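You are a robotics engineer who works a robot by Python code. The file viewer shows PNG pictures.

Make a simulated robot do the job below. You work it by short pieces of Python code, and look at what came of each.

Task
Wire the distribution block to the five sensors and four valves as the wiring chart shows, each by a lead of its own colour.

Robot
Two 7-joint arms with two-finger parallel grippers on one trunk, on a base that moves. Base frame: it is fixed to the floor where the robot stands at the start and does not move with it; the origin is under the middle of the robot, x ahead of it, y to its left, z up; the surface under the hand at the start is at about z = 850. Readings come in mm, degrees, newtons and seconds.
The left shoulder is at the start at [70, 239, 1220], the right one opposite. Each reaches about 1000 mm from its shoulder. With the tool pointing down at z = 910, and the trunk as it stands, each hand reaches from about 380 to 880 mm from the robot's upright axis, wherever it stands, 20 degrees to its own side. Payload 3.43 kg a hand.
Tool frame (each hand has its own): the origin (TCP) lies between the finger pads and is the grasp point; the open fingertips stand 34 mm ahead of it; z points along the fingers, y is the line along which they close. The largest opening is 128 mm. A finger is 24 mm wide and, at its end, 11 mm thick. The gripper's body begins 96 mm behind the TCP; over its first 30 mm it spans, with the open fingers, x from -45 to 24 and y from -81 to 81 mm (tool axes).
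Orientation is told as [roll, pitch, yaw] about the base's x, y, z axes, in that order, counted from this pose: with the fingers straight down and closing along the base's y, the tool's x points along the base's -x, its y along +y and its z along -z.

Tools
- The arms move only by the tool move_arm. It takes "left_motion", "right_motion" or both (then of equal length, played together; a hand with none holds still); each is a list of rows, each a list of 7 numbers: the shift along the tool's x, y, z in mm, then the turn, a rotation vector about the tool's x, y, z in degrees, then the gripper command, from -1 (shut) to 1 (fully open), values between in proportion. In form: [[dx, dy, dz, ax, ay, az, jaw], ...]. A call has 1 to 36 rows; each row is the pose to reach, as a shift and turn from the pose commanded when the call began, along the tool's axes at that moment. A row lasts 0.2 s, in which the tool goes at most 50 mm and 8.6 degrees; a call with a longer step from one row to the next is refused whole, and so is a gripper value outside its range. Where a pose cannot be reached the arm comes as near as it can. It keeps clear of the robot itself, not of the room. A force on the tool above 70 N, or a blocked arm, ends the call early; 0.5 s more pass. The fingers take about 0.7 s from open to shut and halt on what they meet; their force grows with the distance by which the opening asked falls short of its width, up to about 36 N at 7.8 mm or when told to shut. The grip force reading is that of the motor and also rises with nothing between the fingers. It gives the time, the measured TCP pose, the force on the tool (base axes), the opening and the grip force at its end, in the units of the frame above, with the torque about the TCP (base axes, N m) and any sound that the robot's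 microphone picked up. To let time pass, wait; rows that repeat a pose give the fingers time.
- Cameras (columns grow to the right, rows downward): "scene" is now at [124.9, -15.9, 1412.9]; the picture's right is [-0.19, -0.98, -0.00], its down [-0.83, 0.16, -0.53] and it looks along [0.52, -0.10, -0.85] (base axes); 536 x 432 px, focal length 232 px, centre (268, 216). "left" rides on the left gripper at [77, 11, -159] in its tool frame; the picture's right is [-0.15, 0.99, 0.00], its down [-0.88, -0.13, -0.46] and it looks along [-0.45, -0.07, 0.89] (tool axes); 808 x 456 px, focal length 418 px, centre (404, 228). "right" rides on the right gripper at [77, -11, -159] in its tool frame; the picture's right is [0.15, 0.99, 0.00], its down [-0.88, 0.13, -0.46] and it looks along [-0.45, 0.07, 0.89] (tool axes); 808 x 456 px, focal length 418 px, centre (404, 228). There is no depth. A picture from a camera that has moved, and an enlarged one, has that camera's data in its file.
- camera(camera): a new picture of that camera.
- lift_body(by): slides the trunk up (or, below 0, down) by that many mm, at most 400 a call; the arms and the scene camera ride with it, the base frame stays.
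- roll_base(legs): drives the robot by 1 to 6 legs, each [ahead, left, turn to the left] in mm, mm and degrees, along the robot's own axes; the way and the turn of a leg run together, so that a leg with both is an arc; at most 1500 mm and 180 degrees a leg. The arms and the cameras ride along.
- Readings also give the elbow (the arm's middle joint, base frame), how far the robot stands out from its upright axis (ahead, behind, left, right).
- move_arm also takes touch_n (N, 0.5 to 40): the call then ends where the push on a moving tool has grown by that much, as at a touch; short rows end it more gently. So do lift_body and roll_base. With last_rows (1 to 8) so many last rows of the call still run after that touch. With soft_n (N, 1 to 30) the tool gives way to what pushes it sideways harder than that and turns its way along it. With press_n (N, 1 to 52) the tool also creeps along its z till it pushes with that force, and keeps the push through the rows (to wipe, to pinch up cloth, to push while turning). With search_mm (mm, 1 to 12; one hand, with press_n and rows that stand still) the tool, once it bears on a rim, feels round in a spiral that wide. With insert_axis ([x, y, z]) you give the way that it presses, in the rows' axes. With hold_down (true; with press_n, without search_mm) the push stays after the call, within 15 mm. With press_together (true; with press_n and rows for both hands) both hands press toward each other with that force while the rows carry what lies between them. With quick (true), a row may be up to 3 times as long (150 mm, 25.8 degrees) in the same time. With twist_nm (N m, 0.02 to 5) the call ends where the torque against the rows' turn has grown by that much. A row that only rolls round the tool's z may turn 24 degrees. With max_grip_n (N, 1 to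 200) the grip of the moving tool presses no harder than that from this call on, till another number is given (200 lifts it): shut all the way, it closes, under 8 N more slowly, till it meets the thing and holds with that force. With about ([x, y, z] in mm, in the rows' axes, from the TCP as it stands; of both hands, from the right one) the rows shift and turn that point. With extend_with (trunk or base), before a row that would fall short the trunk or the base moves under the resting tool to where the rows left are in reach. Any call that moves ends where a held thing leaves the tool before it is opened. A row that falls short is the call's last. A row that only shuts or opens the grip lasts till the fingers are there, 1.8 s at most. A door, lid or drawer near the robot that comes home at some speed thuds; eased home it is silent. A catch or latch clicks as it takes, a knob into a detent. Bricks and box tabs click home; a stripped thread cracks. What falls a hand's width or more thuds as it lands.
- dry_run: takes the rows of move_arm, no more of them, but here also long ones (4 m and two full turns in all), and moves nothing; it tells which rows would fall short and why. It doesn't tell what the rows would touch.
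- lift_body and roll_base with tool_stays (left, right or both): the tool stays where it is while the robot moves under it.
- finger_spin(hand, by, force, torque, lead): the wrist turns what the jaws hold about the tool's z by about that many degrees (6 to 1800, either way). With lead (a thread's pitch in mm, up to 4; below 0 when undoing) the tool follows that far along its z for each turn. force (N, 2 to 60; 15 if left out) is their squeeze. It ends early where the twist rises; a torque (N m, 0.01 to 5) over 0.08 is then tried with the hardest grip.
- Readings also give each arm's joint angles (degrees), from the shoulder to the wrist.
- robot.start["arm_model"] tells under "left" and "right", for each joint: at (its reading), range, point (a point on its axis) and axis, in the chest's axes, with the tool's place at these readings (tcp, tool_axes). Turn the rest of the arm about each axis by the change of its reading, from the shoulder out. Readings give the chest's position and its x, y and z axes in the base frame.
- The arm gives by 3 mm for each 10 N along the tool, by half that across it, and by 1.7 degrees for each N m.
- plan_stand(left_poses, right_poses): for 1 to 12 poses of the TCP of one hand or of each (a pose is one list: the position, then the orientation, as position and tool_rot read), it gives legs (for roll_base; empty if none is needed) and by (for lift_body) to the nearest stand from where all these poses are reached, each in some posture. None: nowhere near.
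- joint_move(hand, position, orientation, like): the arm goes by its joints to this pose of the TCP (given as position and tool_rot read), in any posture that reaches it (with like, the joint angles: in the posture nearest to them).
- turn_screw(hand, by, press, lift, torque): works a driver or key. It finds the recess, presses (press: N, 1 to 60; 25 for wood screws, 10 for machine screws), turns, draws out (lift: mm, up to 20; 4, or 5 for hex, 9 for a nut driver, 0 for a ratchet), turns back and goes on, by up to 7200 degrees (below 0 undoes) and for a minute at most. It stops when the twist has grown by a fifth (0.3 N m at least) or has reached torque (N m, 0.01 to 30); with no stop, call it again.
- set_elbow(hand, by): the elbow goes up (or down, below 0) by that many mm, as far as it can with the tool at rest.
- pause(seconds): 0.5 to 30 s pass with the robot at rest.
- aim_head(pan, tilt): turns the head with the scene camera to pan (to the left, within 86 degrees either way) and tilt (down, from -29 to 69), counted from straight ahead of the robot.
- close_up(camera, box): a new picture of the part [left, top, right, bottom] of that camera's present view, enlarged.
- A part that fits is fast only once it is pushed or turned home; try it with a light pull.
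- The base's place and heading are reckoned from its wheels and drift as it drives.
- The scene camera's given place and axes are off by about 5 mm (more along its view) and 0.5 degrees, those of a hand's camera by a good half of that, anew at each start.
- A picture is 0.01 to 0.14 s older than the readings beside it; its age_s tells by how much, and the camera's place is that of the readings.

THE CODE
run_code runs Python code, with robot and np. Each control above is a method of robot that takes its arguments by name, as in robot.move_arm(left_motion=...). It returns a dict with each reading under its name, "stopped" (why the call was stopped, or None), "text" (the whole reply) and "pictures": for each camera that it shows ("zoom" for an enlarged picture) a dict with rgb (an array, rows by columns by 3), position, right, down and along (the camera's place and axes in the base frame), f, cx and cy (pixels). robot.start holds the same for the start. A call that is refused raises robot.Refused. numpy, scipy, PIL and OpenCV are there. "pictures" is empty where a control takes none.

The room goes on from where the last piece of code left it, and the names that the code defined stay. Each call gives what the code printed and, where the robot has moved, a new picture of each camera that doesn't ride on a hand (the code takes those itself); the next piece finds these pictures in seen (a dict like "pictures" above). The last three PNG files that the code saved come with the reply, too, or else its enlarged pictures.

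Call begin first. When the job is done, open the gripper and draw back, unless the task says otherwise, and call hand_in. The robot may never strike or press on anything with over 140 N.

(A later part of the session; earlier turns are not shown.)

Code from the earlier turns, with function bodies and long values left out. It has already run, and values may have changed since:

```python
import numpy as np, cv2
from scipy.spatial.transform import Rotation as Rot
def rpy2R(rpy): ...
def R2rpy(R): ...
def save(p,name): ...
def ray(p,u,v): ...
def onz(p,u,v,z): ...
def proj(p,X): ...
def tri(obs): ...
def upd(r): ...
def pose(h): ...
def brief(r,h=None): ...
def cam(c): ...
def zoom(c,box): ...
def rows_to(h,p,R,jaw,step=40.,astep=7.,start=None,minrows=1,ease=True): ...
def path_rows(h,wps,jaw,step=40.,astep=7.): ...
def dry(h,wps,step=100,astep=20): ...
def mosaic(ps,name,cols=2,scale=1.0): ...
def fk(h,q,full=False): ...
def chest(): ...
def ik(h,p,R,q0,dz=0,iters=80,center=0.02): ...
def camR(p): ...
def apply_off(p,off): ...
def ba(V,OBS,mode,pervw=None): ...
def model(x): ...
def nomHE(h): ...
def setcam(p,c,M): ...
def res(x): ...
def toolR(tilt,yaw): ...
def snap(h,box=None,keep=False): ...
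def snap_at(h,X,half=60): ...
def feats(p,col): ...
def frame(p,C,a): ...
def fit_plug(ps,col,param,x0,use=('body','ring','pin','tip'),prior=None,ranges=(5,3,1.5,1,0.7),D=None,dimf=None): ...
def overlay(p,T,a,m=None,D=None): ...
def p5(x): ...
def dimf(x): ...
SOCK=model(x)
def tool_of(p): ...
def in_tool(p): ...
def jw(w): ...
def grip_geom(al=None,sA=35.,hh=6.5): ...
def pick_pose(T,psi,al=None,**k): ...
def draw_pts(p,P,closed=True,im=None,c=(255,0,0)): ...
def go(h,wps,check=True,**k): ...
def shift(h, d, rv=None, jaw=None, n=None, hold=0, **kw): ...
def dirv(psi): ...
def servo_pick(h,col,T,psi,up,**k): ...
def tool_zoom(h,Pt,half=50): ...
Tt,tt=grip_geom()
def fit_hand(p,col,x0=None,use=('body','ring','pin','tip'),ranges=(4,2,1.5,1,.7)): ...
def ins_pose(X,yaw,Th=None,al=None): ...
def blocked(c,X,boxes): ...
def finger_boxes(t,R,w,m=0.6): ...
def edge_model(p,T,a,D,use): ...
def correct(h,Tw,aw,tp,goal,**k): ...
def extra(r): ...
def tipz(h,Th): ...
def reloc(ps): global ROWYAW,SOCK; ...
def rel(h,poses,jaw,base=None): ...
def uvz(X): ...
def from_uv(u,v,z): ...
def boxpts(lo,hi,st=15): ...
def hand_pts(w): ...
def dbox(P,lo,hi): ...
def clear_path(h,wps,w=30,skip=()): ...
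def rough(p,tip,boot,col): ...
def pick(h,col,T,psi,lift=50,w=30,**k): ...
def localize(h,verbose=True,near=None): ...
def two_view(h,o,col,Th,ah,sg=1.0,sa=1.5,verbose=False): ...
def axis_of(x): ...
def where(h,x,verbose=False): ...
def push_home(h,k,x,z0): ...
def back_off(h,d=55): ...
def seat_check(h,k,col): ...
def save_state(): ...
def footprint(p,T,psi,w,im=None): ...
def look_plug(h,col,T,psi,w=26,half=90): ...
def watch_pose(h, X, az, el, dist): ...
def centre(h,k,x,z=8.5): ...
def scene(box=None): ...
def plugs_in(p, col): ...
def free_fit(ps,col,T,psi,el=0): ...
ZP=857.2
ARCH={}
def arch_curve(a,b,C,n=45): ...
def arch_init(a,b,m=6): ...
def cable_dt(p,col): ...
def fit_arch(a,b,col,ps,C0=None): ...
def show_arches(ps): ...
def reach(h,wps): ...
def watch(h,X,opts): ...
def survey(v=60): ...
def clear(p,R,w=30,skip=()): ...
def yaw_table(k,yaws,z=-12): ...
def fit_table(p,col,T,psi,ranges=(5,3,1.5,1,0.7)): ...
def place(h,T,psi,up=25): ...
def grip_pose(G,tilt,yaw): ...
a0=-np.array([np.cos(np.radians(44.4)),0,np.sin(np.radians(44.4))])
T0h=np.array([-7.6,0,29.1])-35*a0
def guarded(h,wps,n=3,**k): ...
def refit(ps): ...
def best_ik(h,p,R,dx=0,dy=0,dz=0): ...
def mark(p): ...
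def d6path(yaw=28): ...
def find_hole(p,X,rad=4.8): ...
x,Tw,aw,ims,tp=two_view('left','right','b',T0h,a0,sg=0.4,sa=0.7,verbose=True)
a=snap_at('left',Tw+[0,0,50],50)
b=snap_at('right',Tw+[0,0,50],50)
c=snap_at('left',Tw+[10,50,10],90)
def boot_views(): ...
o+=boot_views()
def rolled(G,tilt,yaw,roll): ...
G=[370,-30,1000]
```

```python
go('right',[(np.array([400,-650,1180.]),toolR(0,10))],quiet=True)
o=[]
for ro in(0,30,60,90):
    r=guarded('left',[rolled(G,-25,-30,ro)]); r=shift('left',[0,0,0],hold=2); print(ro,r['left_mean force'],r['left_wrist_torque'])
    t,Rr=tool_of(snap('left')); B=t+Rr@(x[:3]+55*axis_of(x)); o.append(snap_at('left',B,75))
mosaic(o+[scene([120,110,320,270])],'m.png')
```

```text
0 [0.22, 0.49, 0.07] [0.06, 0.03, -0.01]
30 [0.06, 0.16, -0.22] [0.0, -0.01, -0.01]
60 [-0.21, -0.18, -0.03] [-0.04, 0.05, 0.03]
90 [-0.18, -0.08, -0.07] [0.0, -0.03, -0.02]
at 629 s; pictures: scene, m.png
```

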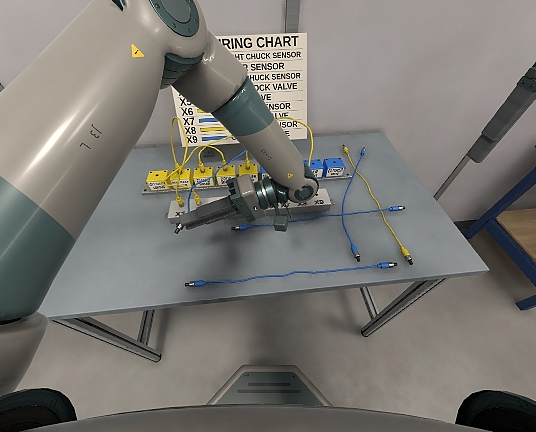

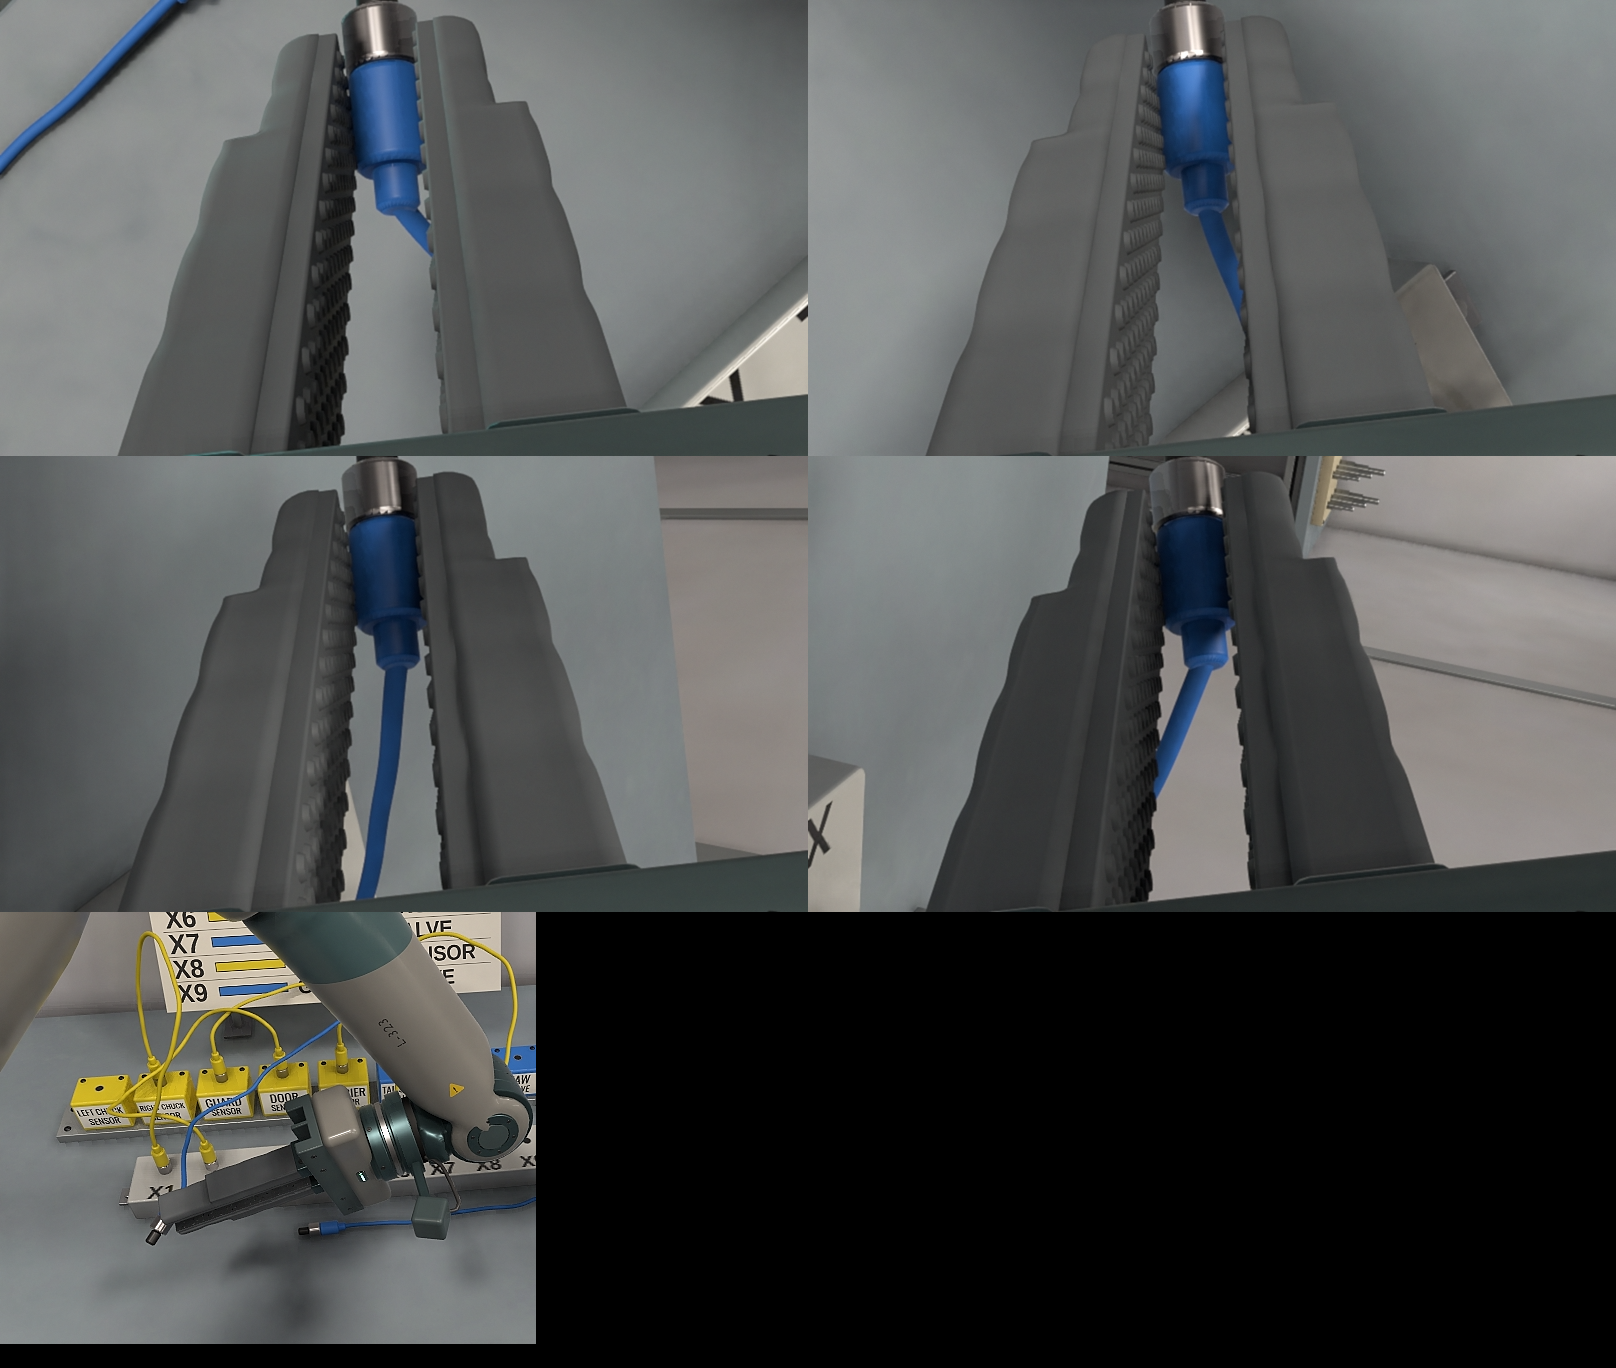

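```python
go('left',[rolled(G,-25,-30,45),rolled(G,-25,-30,0)],step=20,astep=6,quiet=True)
wps=[grip_pose([390,-110,1040],-10,-10),grip_pose([430,-170,1050],20,8),ins_pose(SOCK['X4']+[-25,-35,80],8),ins_pose(SOCK['X4']+[0,0,15],8)]
print(clear_path('left',wps,14))
r=go('left',wps,step=20,astep=6); shift('left',[0,0,0],hold=1)
watch('right',SOCK['X4']+[0,0,20],[(-110,30,560),(-115,30,600),(-120,35,560)])
x,Tw,aw,ims,tp=two_view('left','right','b',T0h,a0,sg=0.4,sa=0.7,verbose=True); print(Tw-SOCK['X4'])
mosaic(ims+[snap('left'),snap('right')],'m.png')
```

```text
{'fblock': 33}
left p [511.5, -110.0, 948.0] rot [-0.2, -45.2, 7.9] F [-0.5, 0.0, -0.5] T [0.03, 0.04, -0.01] w 13.6 g 35.7 q [108.0, 18.7, -128.4, 128.2, -138.1, 79.3, -49.0]
watch right -115 30 600 [ 373.95 -434.61 1124.39]
loc left ['X3', 'X4', 'X5', 'X7'] [ 0.09  0.    1.17 -0.01 -0.    0.03] rms 0.03
loc right ['X4', 'X5', 'X7', 'D7', 'D8', 'X9', 'D9'] [-0.8   0.05  0.28 -0.05 -0.07 -0.  ] rms 0.03
in hand [17.94 -0.46 53.97 43.68 -0.93] G [-7.37  0.1  29.8 ] 53 / 56 0.08 world [ 538.03 -106.94  897.46] [1.  1.3]
[ 0.63  0.14 15.12]
at 642 s; pictures: scene, m.png
```

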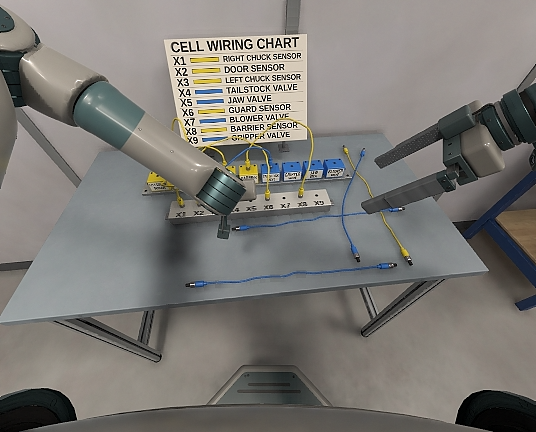

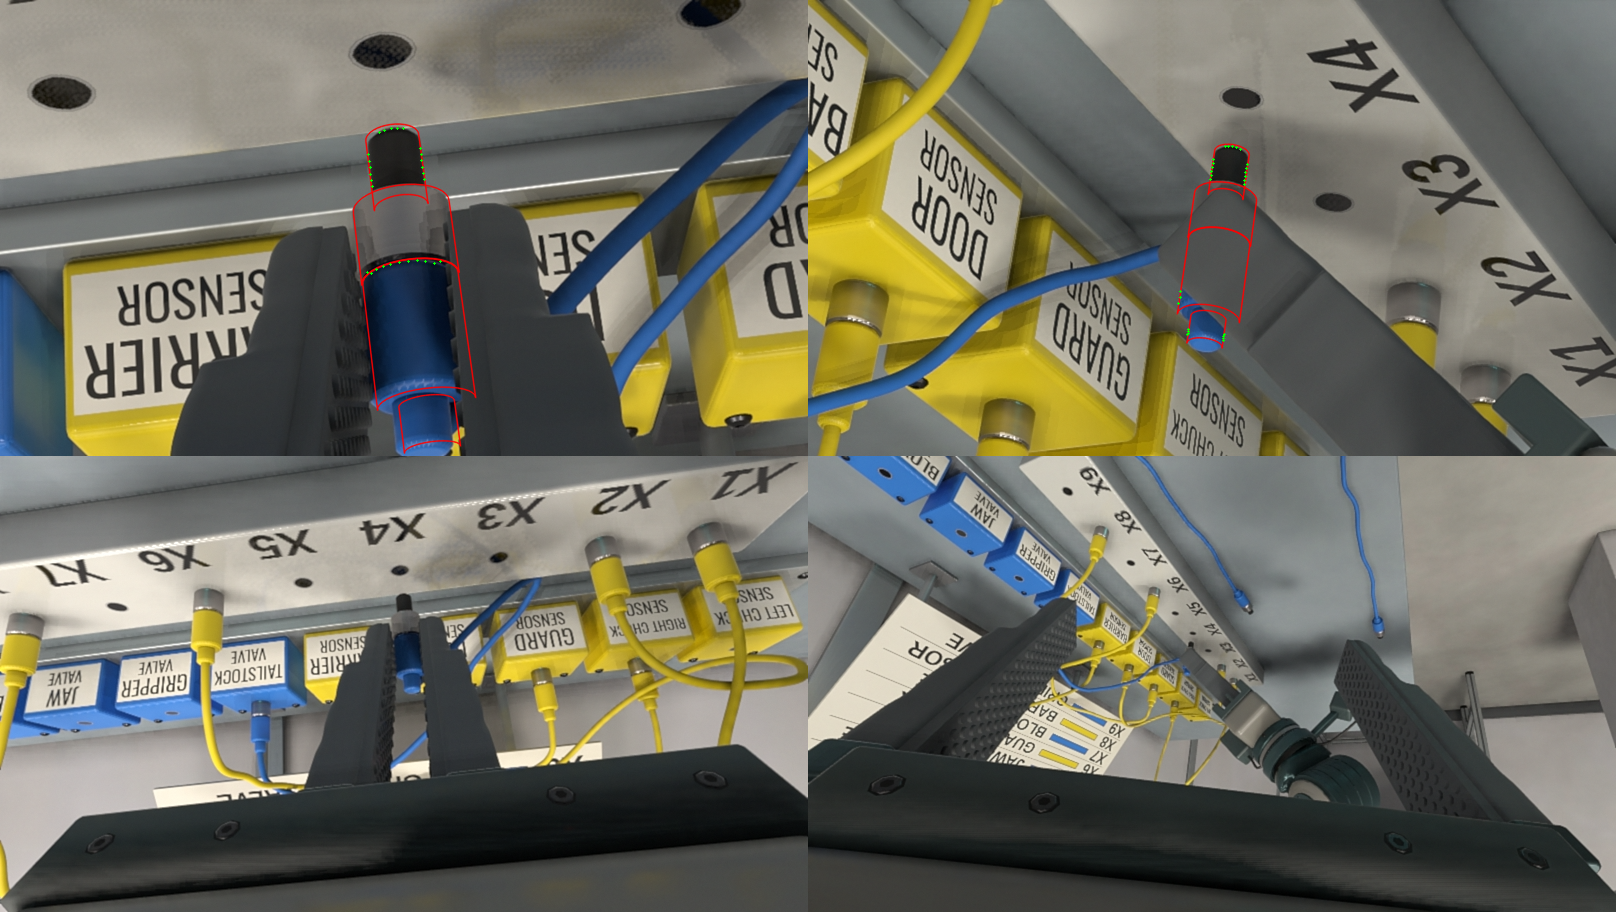

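```python
x[4]=-0.2
e=centre('left','X4',x)
push_home('left','X4',x,e[2])
t,Rr=pose('left'); guarded('left',[(t-Rr[:,2]*50,Rr)]); shift('left',[0,0,0],hold=1)
a=seat_check('left','X4','b'); b=snap_at('right',SOCK['X4']+[0,0,30],110)
go('left',[(np.array([430,-60,1080.]),toolR(22,5)),(np.array([400,120,1150.]),toolR(5,-10))],quiet=True,jaw=1.0)
mosaic([a,b,snap('left'),scene([130,100,330,260])],'m.png')
```

```text
off [-0.86 -0.29  8.8 ] [ 0.1 -0. ] holes 4
off [-0.11 -0.2   8.53] [0.1 0. ] holes 4
fed [-0.53 -0.08 -2.28] [2.5, 0.1, 2.5] None None
  push [-0.44 -0.12 -3.64] [2.4, -0.04, 3.86] 
  push [-0.49 -0.16 -6.04] [2.67, -0.49, 5.0] 
  push [-0.36 -0.17 -6.83] [2.75, 0.45, 7.57] 
  push [-0.47 -0.11 -7.52] [0.81, 0.07, 9.76] 
  push [ -0.4   -0.11 -11.16] [1.16, 0.06, 9.62] snap
  push [ -0.27  -0.1  -11.86] [1.31, 0.37, 10.39] 
  push [ -0.24  -0.11 -11.88] [0.2, 0.79, 13.68] 
pull [0.35, -0.86, -6.07] depth [ -0.52  -0.1  -11.81]
at 661 s; pictures: scene, m.png
```

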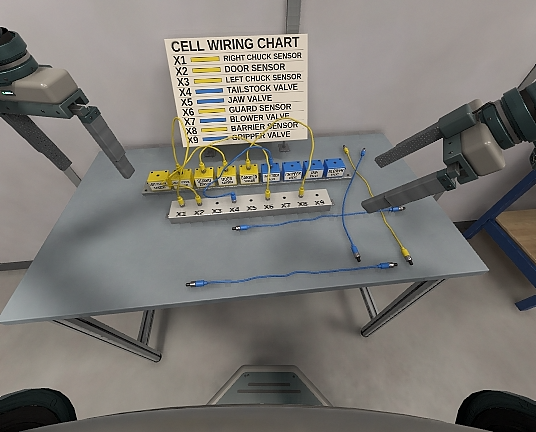

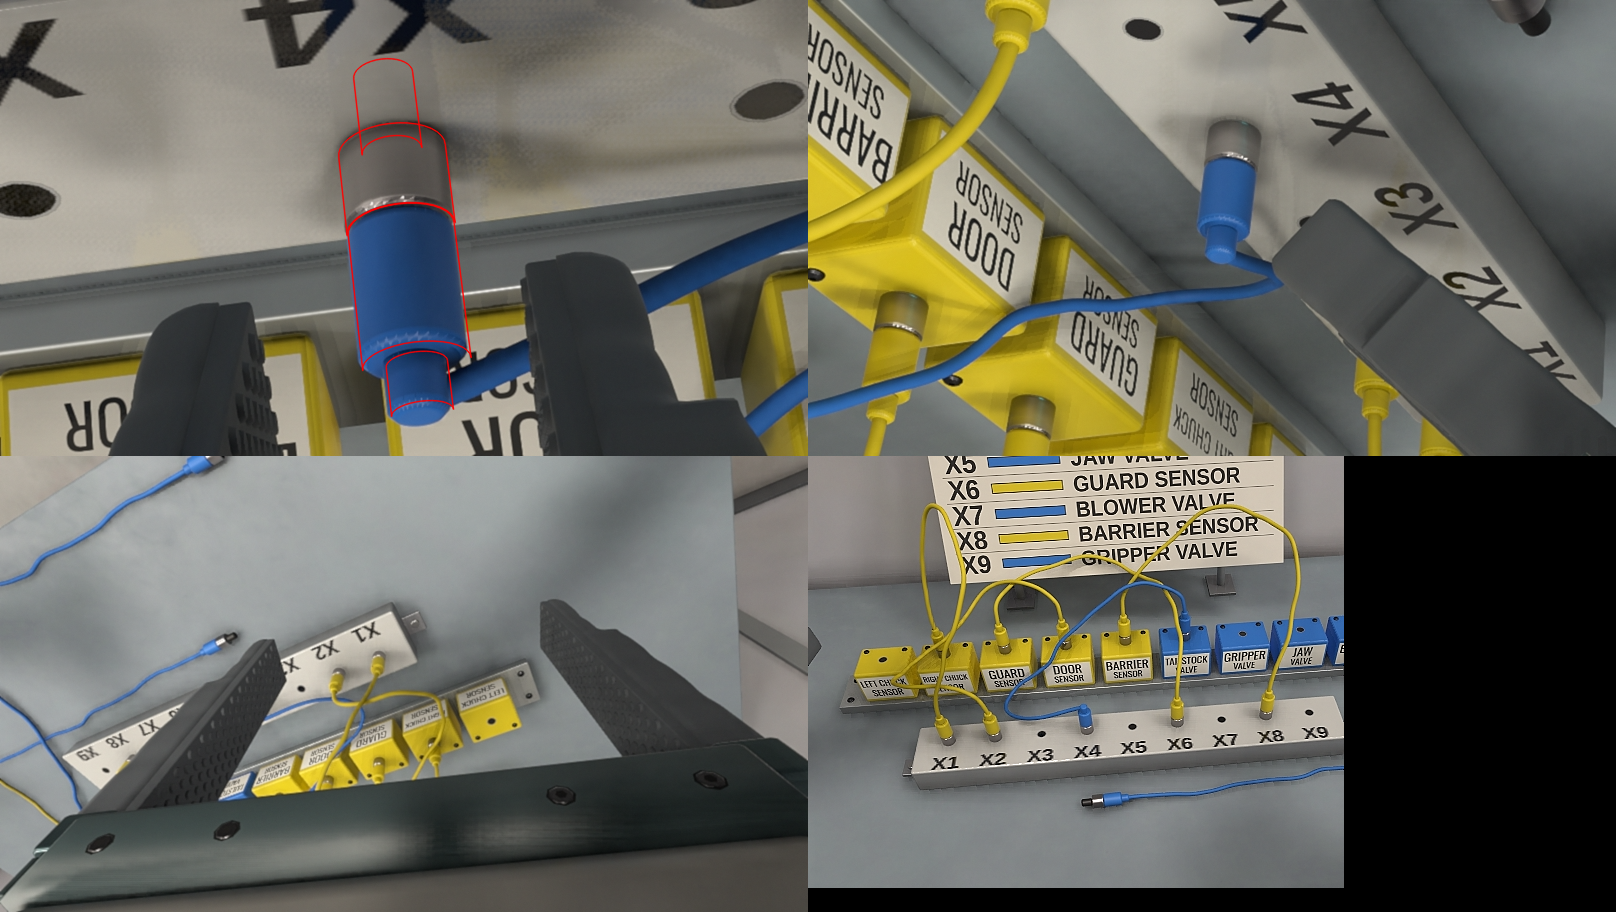

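```python
ps=survey(-80)
for k in[('X8','D5'),('X6','D3')]: fit_arch(*k,'y',ps,ARCH[k][1])
mosaic(show_arches(ps),'m2.png')
yaw_table('D7',[70,80,90,96])
go('left',[(np.array([380,250,1180.]),toolR(10,-20))],quiet=True)
T=np.array([872,-618,ZP]); psi=-16; p,R=pick_pose(T,psi)
wps=[(np.array([480,-620,1170.]),toolR(0,-30)),(np.array([620,-650,1150.]),toolR(0,-120)),(np.array([740,-610,1080.]),toolR(-25,-196)),(p+[0,0,90],R)]
print(clear_path('right',wps,128))
go('right',wps,jaw=jw(30))
T,psi,im=look_plug('right','b',T,psi,28); mosaic([snap('right'),im],'m.png')
```

```text
watch left 130 28 540 [ 412.65    6.03 1179.28]
watch right -125 28 540 [ 431.98 -487.11 1180.98]
X8 D5 cost 63.1
[[-109, -172, 978], [-75, -185, 1028], [-24, -173, 1060], [16, -126, 1067], [27, -74, 1037], [14, -27, 998]]
X6 D3 cost 100.6
[[-89, -62, 968], [-33, -48, 987], [19, -16, 989], [70, 16, 979], [72, 74, 977], [29, 120, 984]]
D7 70 {'fX8': 26, 'bX8': 6}
D7 80 {'fX8': 38, 'bX8': 12}
D7 90 {'bX8': 20}
D7 96 {'bchart': 34, 'bX8': 25}
{}
right p [825.9, -606.4, 972.6] rot [0.2, 45.1, 164.3] F [-0.1, 0.8, 1.0] T [0.0, 0.03, 0.02] w 29.7 g 0.1 q [91.1, 36.1, -103.9, 63.3, -122.4, 49.4, 60.8]
numpy/_core/fromnumeric.py:3860: RuntimeWarning: Mean of empty slice.
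  return _methods._mean(a, axis=axis, dtype=dtype,
numpy/_core/_methods.py:144: RuntimeWarning: invalid value encountered in scalar divide
  ret = ret.dtype.type(ret / rcount)
plug [ 872.  -618.   857.2] -16.0 0 / 0
at 678 s; pictures: scene, m2.png, m.png
```

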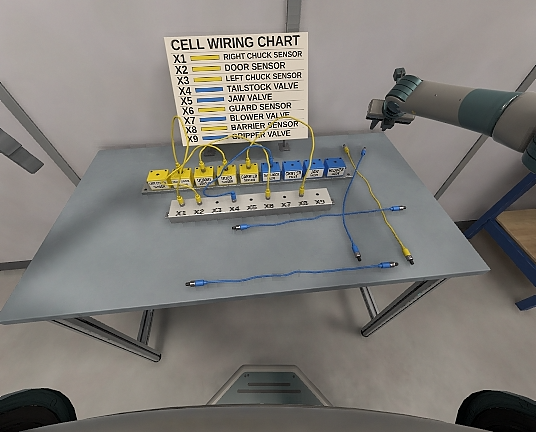

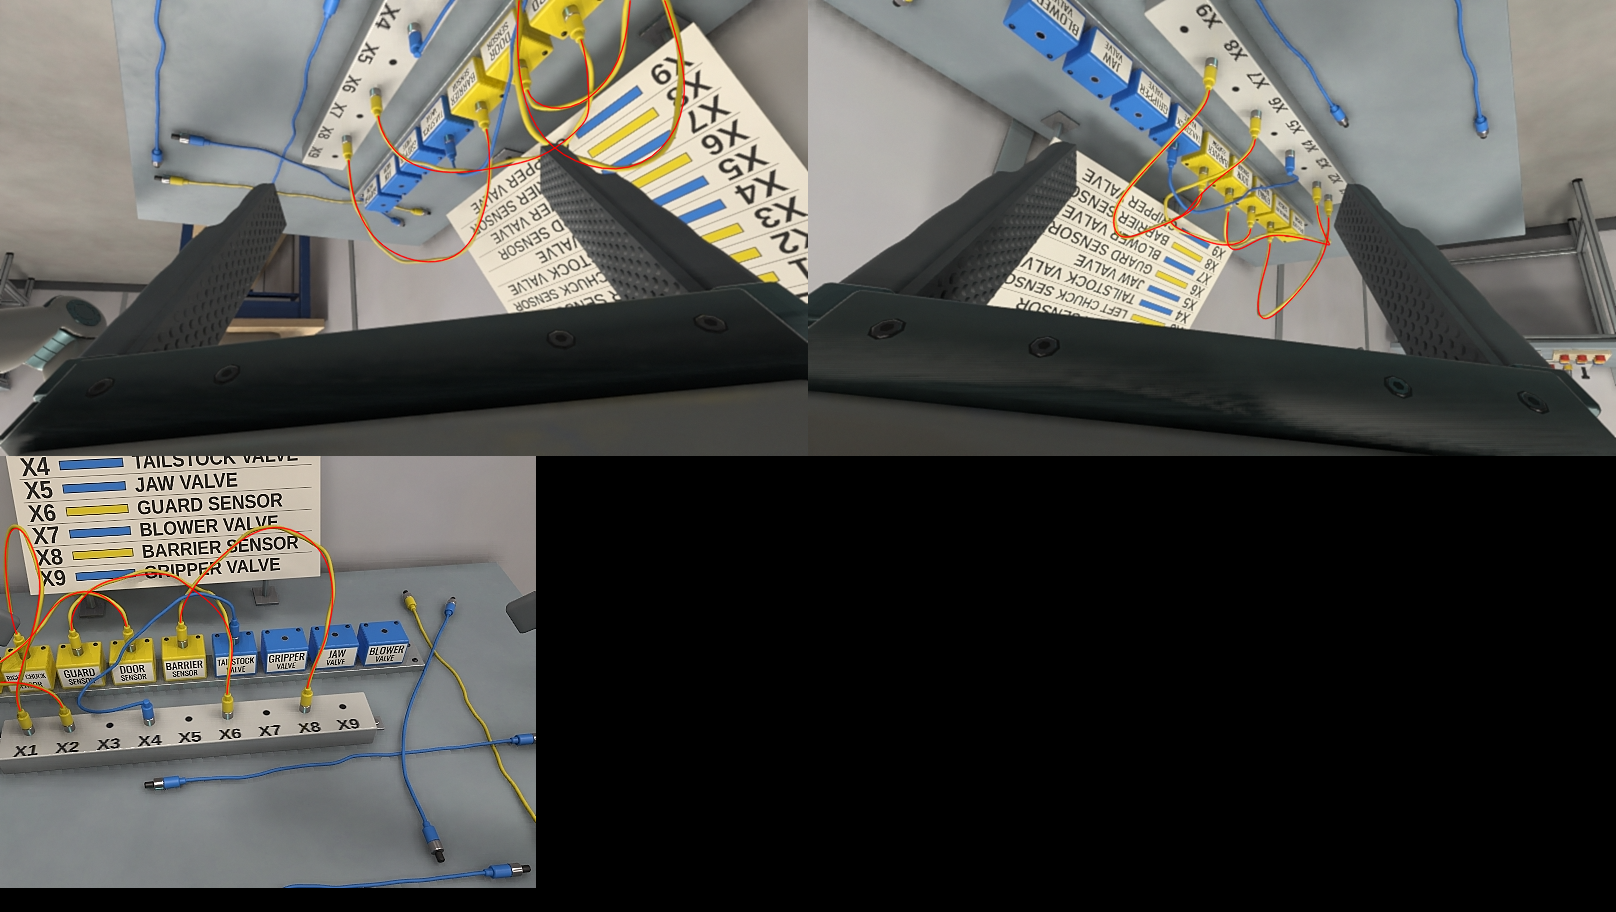

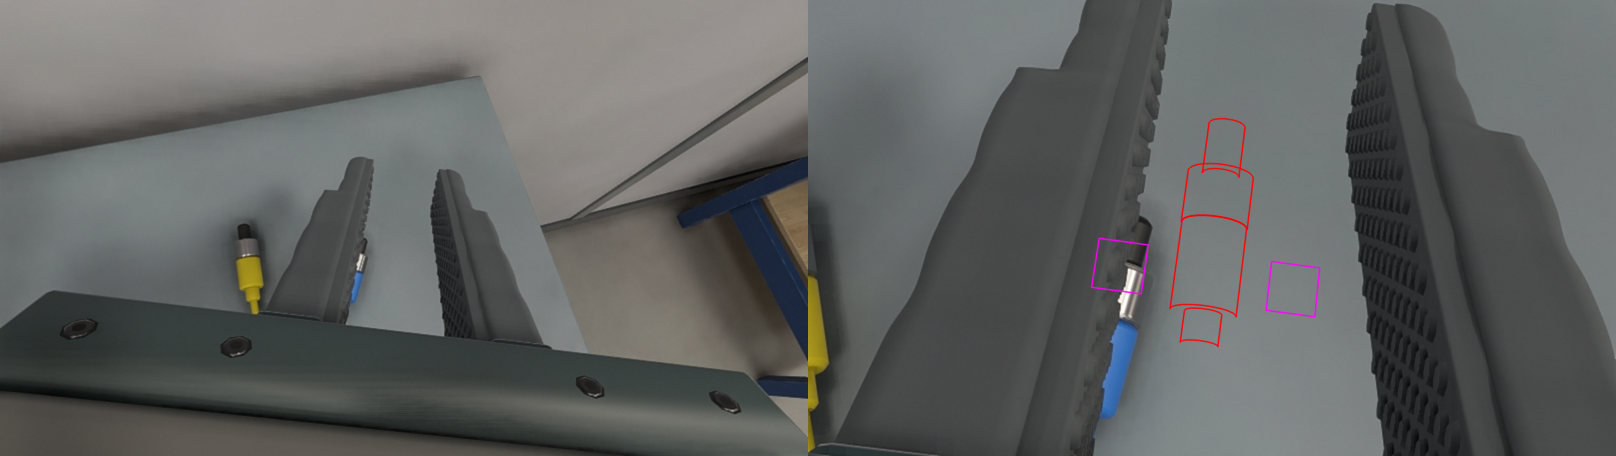

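```python
pz=snap('right'); T=onz(pz,360,240,ZP); psi=-22; print(T)
p,R=pick_pose(T,psi); go('right',[(p+[0,0,80],R)],jaw=jw(50),quiet=True); shift('right',[0,0,0],hold=2)
T,psi,im=look_plug('right','b',T,psi,28); mosaic([snap('right'),im],'m.png')
p,R=pick_pose(T,psi)
def d7path(yaw=-272):
    return [grip_pose([770,-570,1020],-30,-205),grip_pose([680,-500,1090],5,-240),ins_pose(from_uv(-10,-270,1010),yaw),ins_pose(from_uv(0,-190,945),yaw),ins_pose(SOCK['D7']+[0,0,15],yaw)]
wps=[(p,R),(p+[0,0,60],R)]+d7path()+[ins_pose(SOCK['D7']+[0,0,-12],-272)]
print(dry('right',wps)['text'],clear_path('right',wps,14))
```

```text
[ 852.06 -592.55  857.2 ]
plug [ 851.93 -594.04  857.2 ] -23.0 39 / 41
every row is in reach {'fchart': 51, 'fdev': 6, 'fplug': 59, 'bchart': 47, 'bdev': 15, 'fX8': 35, 'bX8': 19}
at 681 s; pictures: scene, m.png
```

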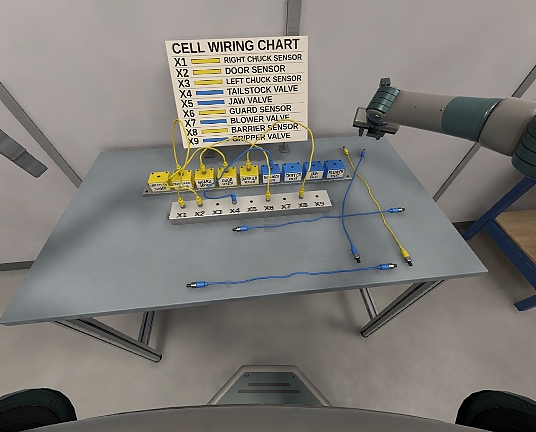

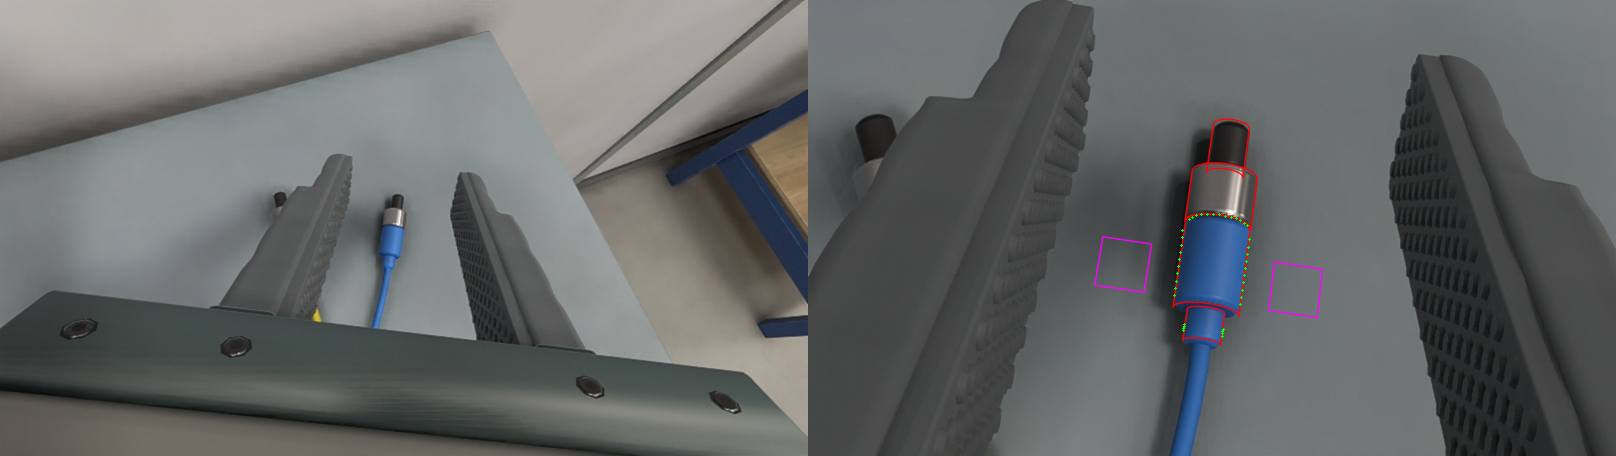

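```python
im=pick('right','b',T,psi,w=28,lift=70)
wps=d7path()
go('right',wps[:3],step=20,astep=6)
guarded('right',wps[3:]); shift('right',[0,0,0],hold=1)
x,Tw,aw,ims,tp=two_view('right','scene','b',T0h,a0,sg=0.4,sa=0.6,verbose=True); print(Tw-SOCK['D7'])
mosaic(ims+[snap('right'),scene([200,90,430,290])],'m.png')
```

```text
plug [ 851.85 -594.78  857.2 ] -22.9 38 / 41 move [ -1.16  -1.78 -25.56] [ 0.23  0.2  -0.27]
plug [ 851.92 -595.38  857.2 ] -23.0 35 / 41 move [ 0.13  0.3  -5.02] [-0.12  0.16  0.11]
touch True corner z 850.8 [0.4, 0.2, 0.7]
grip 13.1 36.4 [-0.1, 0.2, -0.2]
lifted 13.1 [-0.1, -0.2, -0.1]
right p [685.1, -440.5, 1060.8] rot [0.1, -45.1, 88.0] F [0.6, -0.2, 0.1] T [-0.03, -0.03, 0.02] w 13.1 g 36.0 q [83.2, 36.4, -71.6, 56.2, -60.6, 82.2, 110.4]
loc right ['X7', 'D7'] [ 0.17  0.39 -0.35 -0.01  0.09 -0.02] rms 0.04
loc scene ['X3', 'X5', 'X7', 'D7', 'X7', 'D7', 'D8', 'X9', 'D9'] [ 4.44  4.81  6.12 -0.11 -0.57 -0.01] rms 0.04
in hand [18.09 -0.07 53.41 44.31 -0.  ] G [-6.96 -0.07 28.96] 55 / 65 0.1 world [ 681.43 -292.6   922.4 ] [0.1 0.4]
[ 0.37 -0.47 14.97]
at 702 s; pictures: scene, m.png
```

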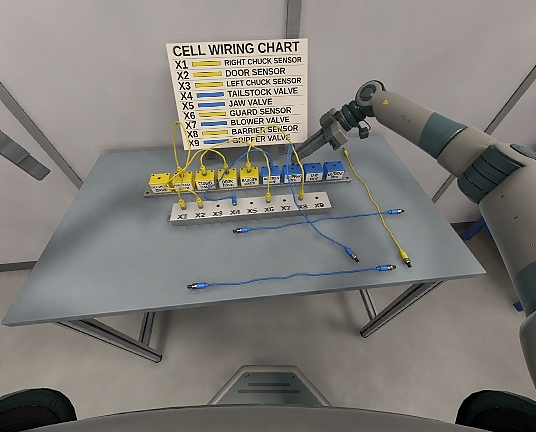

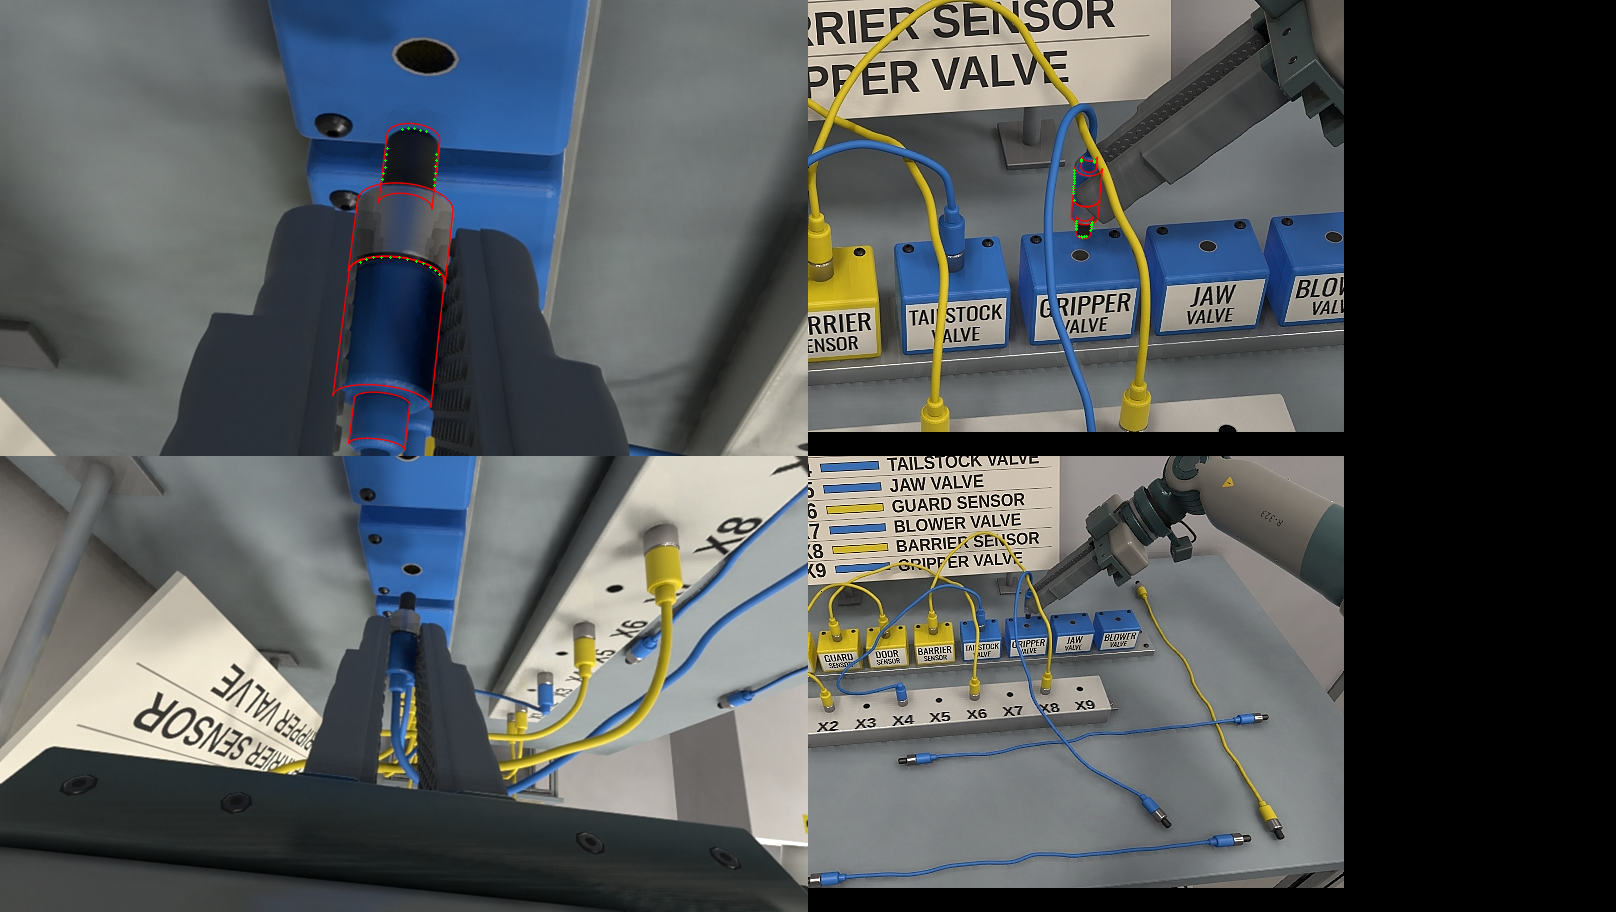

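```python
e=centre('right','D7',x)
push_home('right','D7',x,e[2])
t,Rr=pose('right'); guarded('right',[(t-Rr[:,2]*50,Rr)]); shift('right',[0,0,0],hold=1)
a=seat_check('right','D7','b')
t,Rr=pose('right'); guarded('right',[(t-Rr[:,2]*50+np.array([0,-90,0]),Rr)]); shift('right',[0,0,0],hold=1)
mosaic([a,snap('right'),scene([200,90,430,290]),scene([230,110,340,210])],'m.png')
```

```text
off [ 0.24 -1.15  8.89] [0.1 0.5] holes 2
off [ 0.03 -0.86  8.49] [0.  0.5] holes 3
off [0.37 0.16 8.3 ] [0.1 0.5] holes 2
fed [ 0.07  0.23 -2.61] [1.6, -0.9, 1.5] None None
  push [ 0.05  0.16 -3.81] [1.81, -1.86, 3.77] 
  push [ 0.09  0.12 -5.46] [1.94, -1.32, 3.42] 
  push [ 0.09  0.19 -6.11] [1.75, -1.56, 4.66] 
  push [ 0.08  0.2  -6.89] [1.31, -1.46, 7.61] 
  push [ 0.11  0.16 -7.52] [1.0, -1.59, 9.44] 
  push [  0.12   0.15 -10.83] [1.09, -1.73, 10.78] snap
  push [  0.12   0.15 -12.22] [-0.45, -2.71, 9.25] 
  push [  0.23  -0.02 -12.05] [-1.27, -2.9, 11.79] 
  push [  0.16   0.19 -12.28] [-1.98, -4.15, 14.75] 
pull [0.73, 0.41, -2.85] depth [  0.16   0.08 -12.13]
at 726 s; pictures: scene, m.png
```

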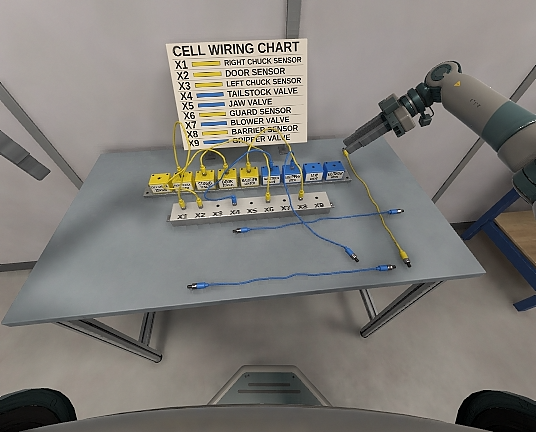

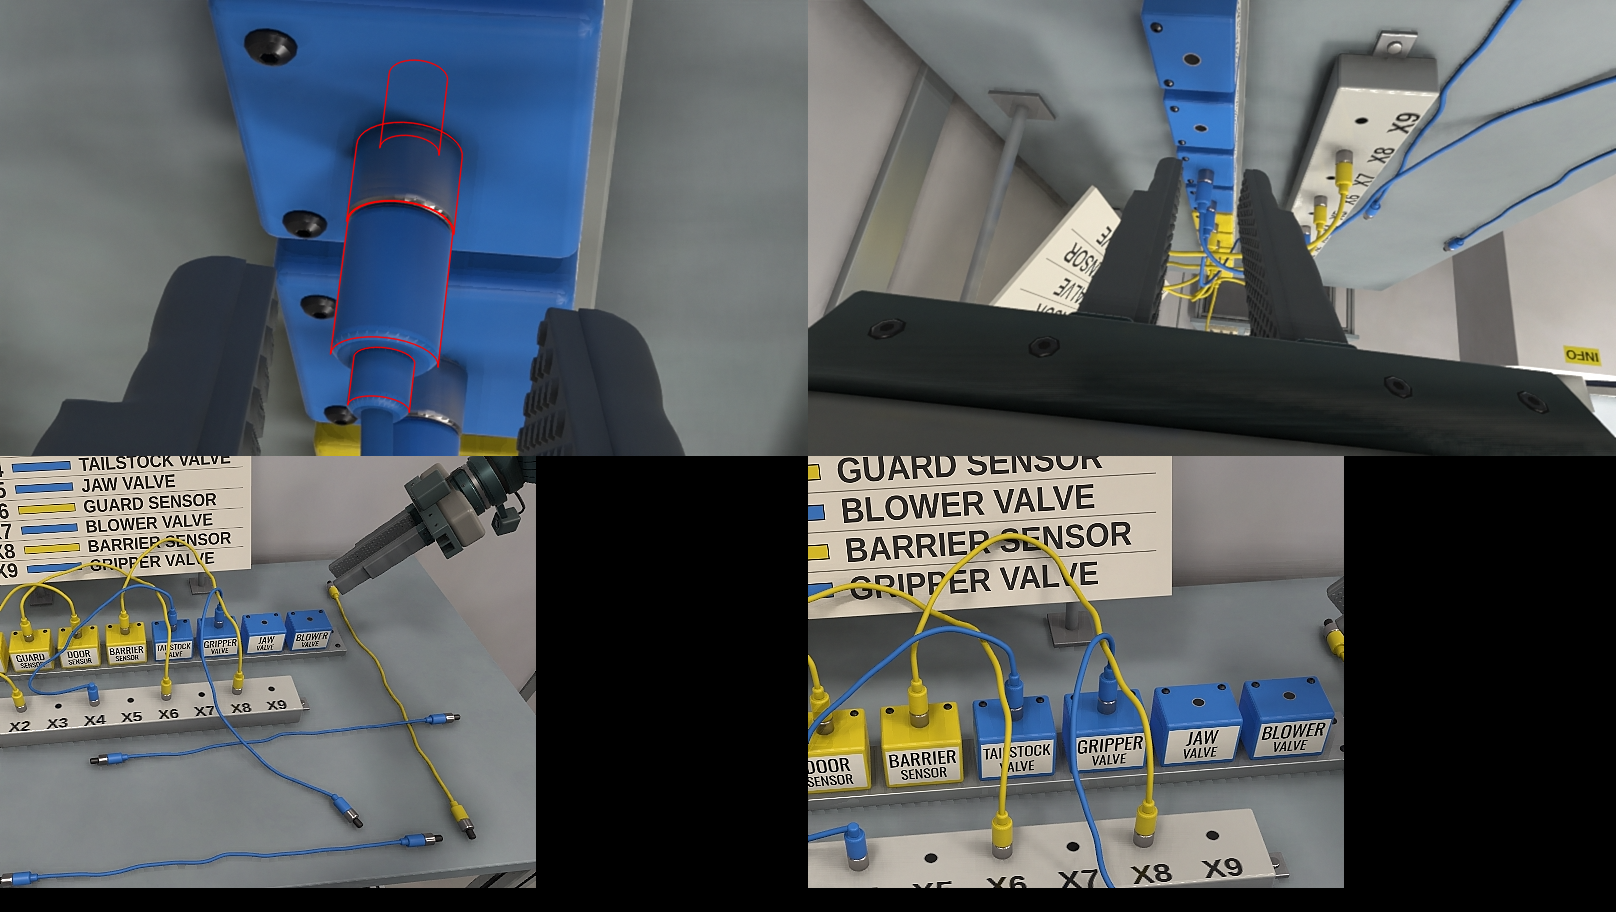

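```python
z=scene([200,90,430,290]); T=onz(z,362,371,ZP); B=onz(z,335,342,ZP); psi=np.degrees(np.arctan2(*(T-B)[1::-1])); print(T,psi)
p,R=pick_pose(T,psi)
wps=[(np.array([600,-600,1170.]),toolR(10,-230)),(np.array([500,-600,1170.]),toolR(0,-130)),(np.array([420,-540,1150.]),toolR(0,-40)),(p+[-10,0,170],toolR(-20,psi+180)),(p+[0,0,90],R)]
print(clear_path('right',wps))
go('right',wps,jaw=jw(40)); shift('right',[0,0,0],hold=1)
T,psi,im=look_plug('right','b',T,psi,28); mosaic([snap('right'),im],'m.png')
p,R=pick_pose(T,psi)
def x9path(yaw=15): return [grip_pose([420,-480,1010],-10,25),grip_pose([480,-450,1060],25,yaw),ins_pose(SOCK['X9']+[-30,-20,80],yaw),ins_pose(SOCK['X9']+[0,0,15],yaw)]
wps=[(p,R),(p+[0,0,60],R)]+x9path()+[ins_pose(SOCK['X9']+[0,0,-20],15),ins_pose(SOCK['X9']+[-50,-10,40],15)]
print(dry('right',wps)['text'],clear_path('right',wps,14))
```

```text
[ 353.19 -454.65  857.2 ] -149.3037185331471
{}
right p [394.2, -427.4, 973.6] rot [0.4, 45.1, 30.8] F [0.2, -0.1, -0.6] T [-0.02, -0.01, 0.02] w 40.2 g 0.0 q [96.2, 27.3, -112.3, 95.3, -60.2, 107.4, -144.8]
plug [ 353.61 -453.64  857.2 ] -150.7 41 / 41
every row is in reach {'fblock': -2, 'fplug': 26, 'bblock': 50, 'bplug': 53, 'fX8': 26, 'bX8': 9}
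at 739 s; pictures: scene, m.png
```

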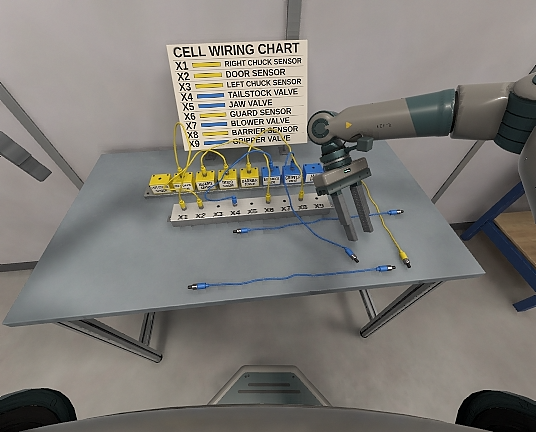

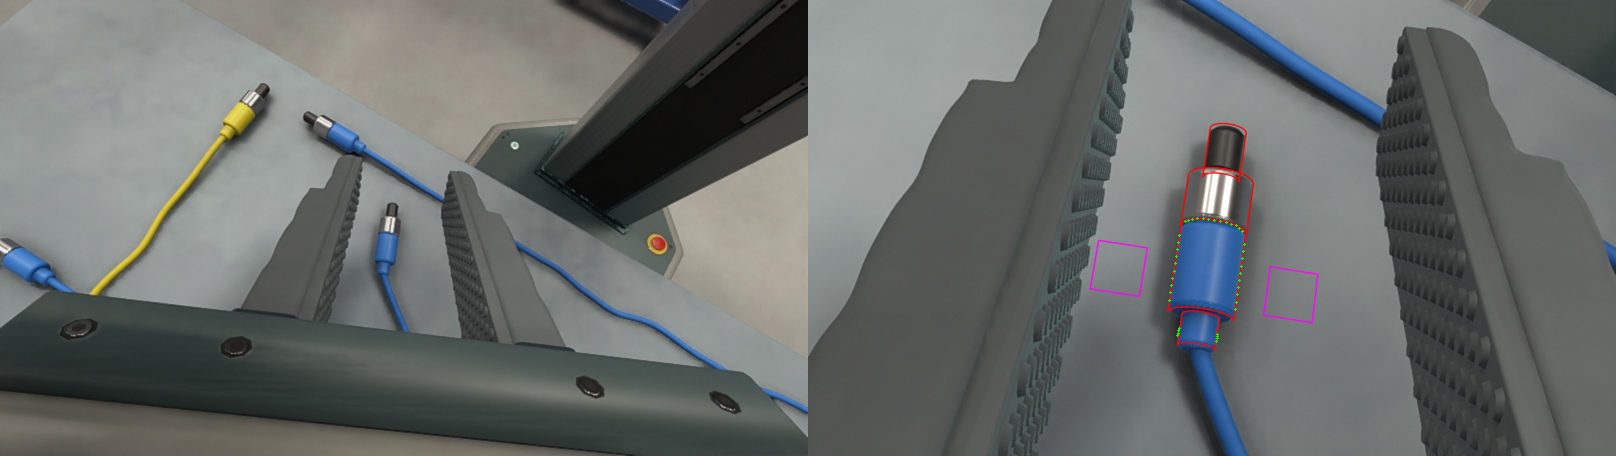

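```python
im=pick('right','b',T,psi,w=28,lift=70)
wps=[grip_pose([430,-520,1020],-15,30),grip_pose([540,-590,1040],10,20)]
go('right',wps,step=20,astep=6); shift('right',[0,0,0],hold=1)
t,Rr=tool_of(snap('right')); B=t+Rr@(T0h+55*a0)
mosaic([snap_at('right',B,75),snap('right'),scene([200,90,430,290])],'m.png')
```

```text
plug [ 354.01 -453.3   857.2 ] -150.7 41 / 41 move [ -1.32   0.72 -26.95] [ 0.08  0.03 -0.42]
plug [ 353.34 -453.92  857.2 ] -150.8 38 / 41 move [-0.44  0.3  -6.36] [-0.12 -0.15 -0.07]
touch True corner z 850.9 [0.3, 0.0, -0.1]
grip 13.2 36.3 [0.3, -0.3, -0.4]
lifted 13.2 [0.7, -0.1, -0.1]
right p [529.3, -594.8, 1068.1] rot [-0.2, -10.1, 20.2] F [-0.5, -0.2, 0.5] T [-0.01, 0.01, 0.0] w 13.2 g 35.6 q [106.9, 60.6, -100.9, 103.3, -85.3, 82.4, -157.5]
at 751 s; pictures: scene, m.png
```

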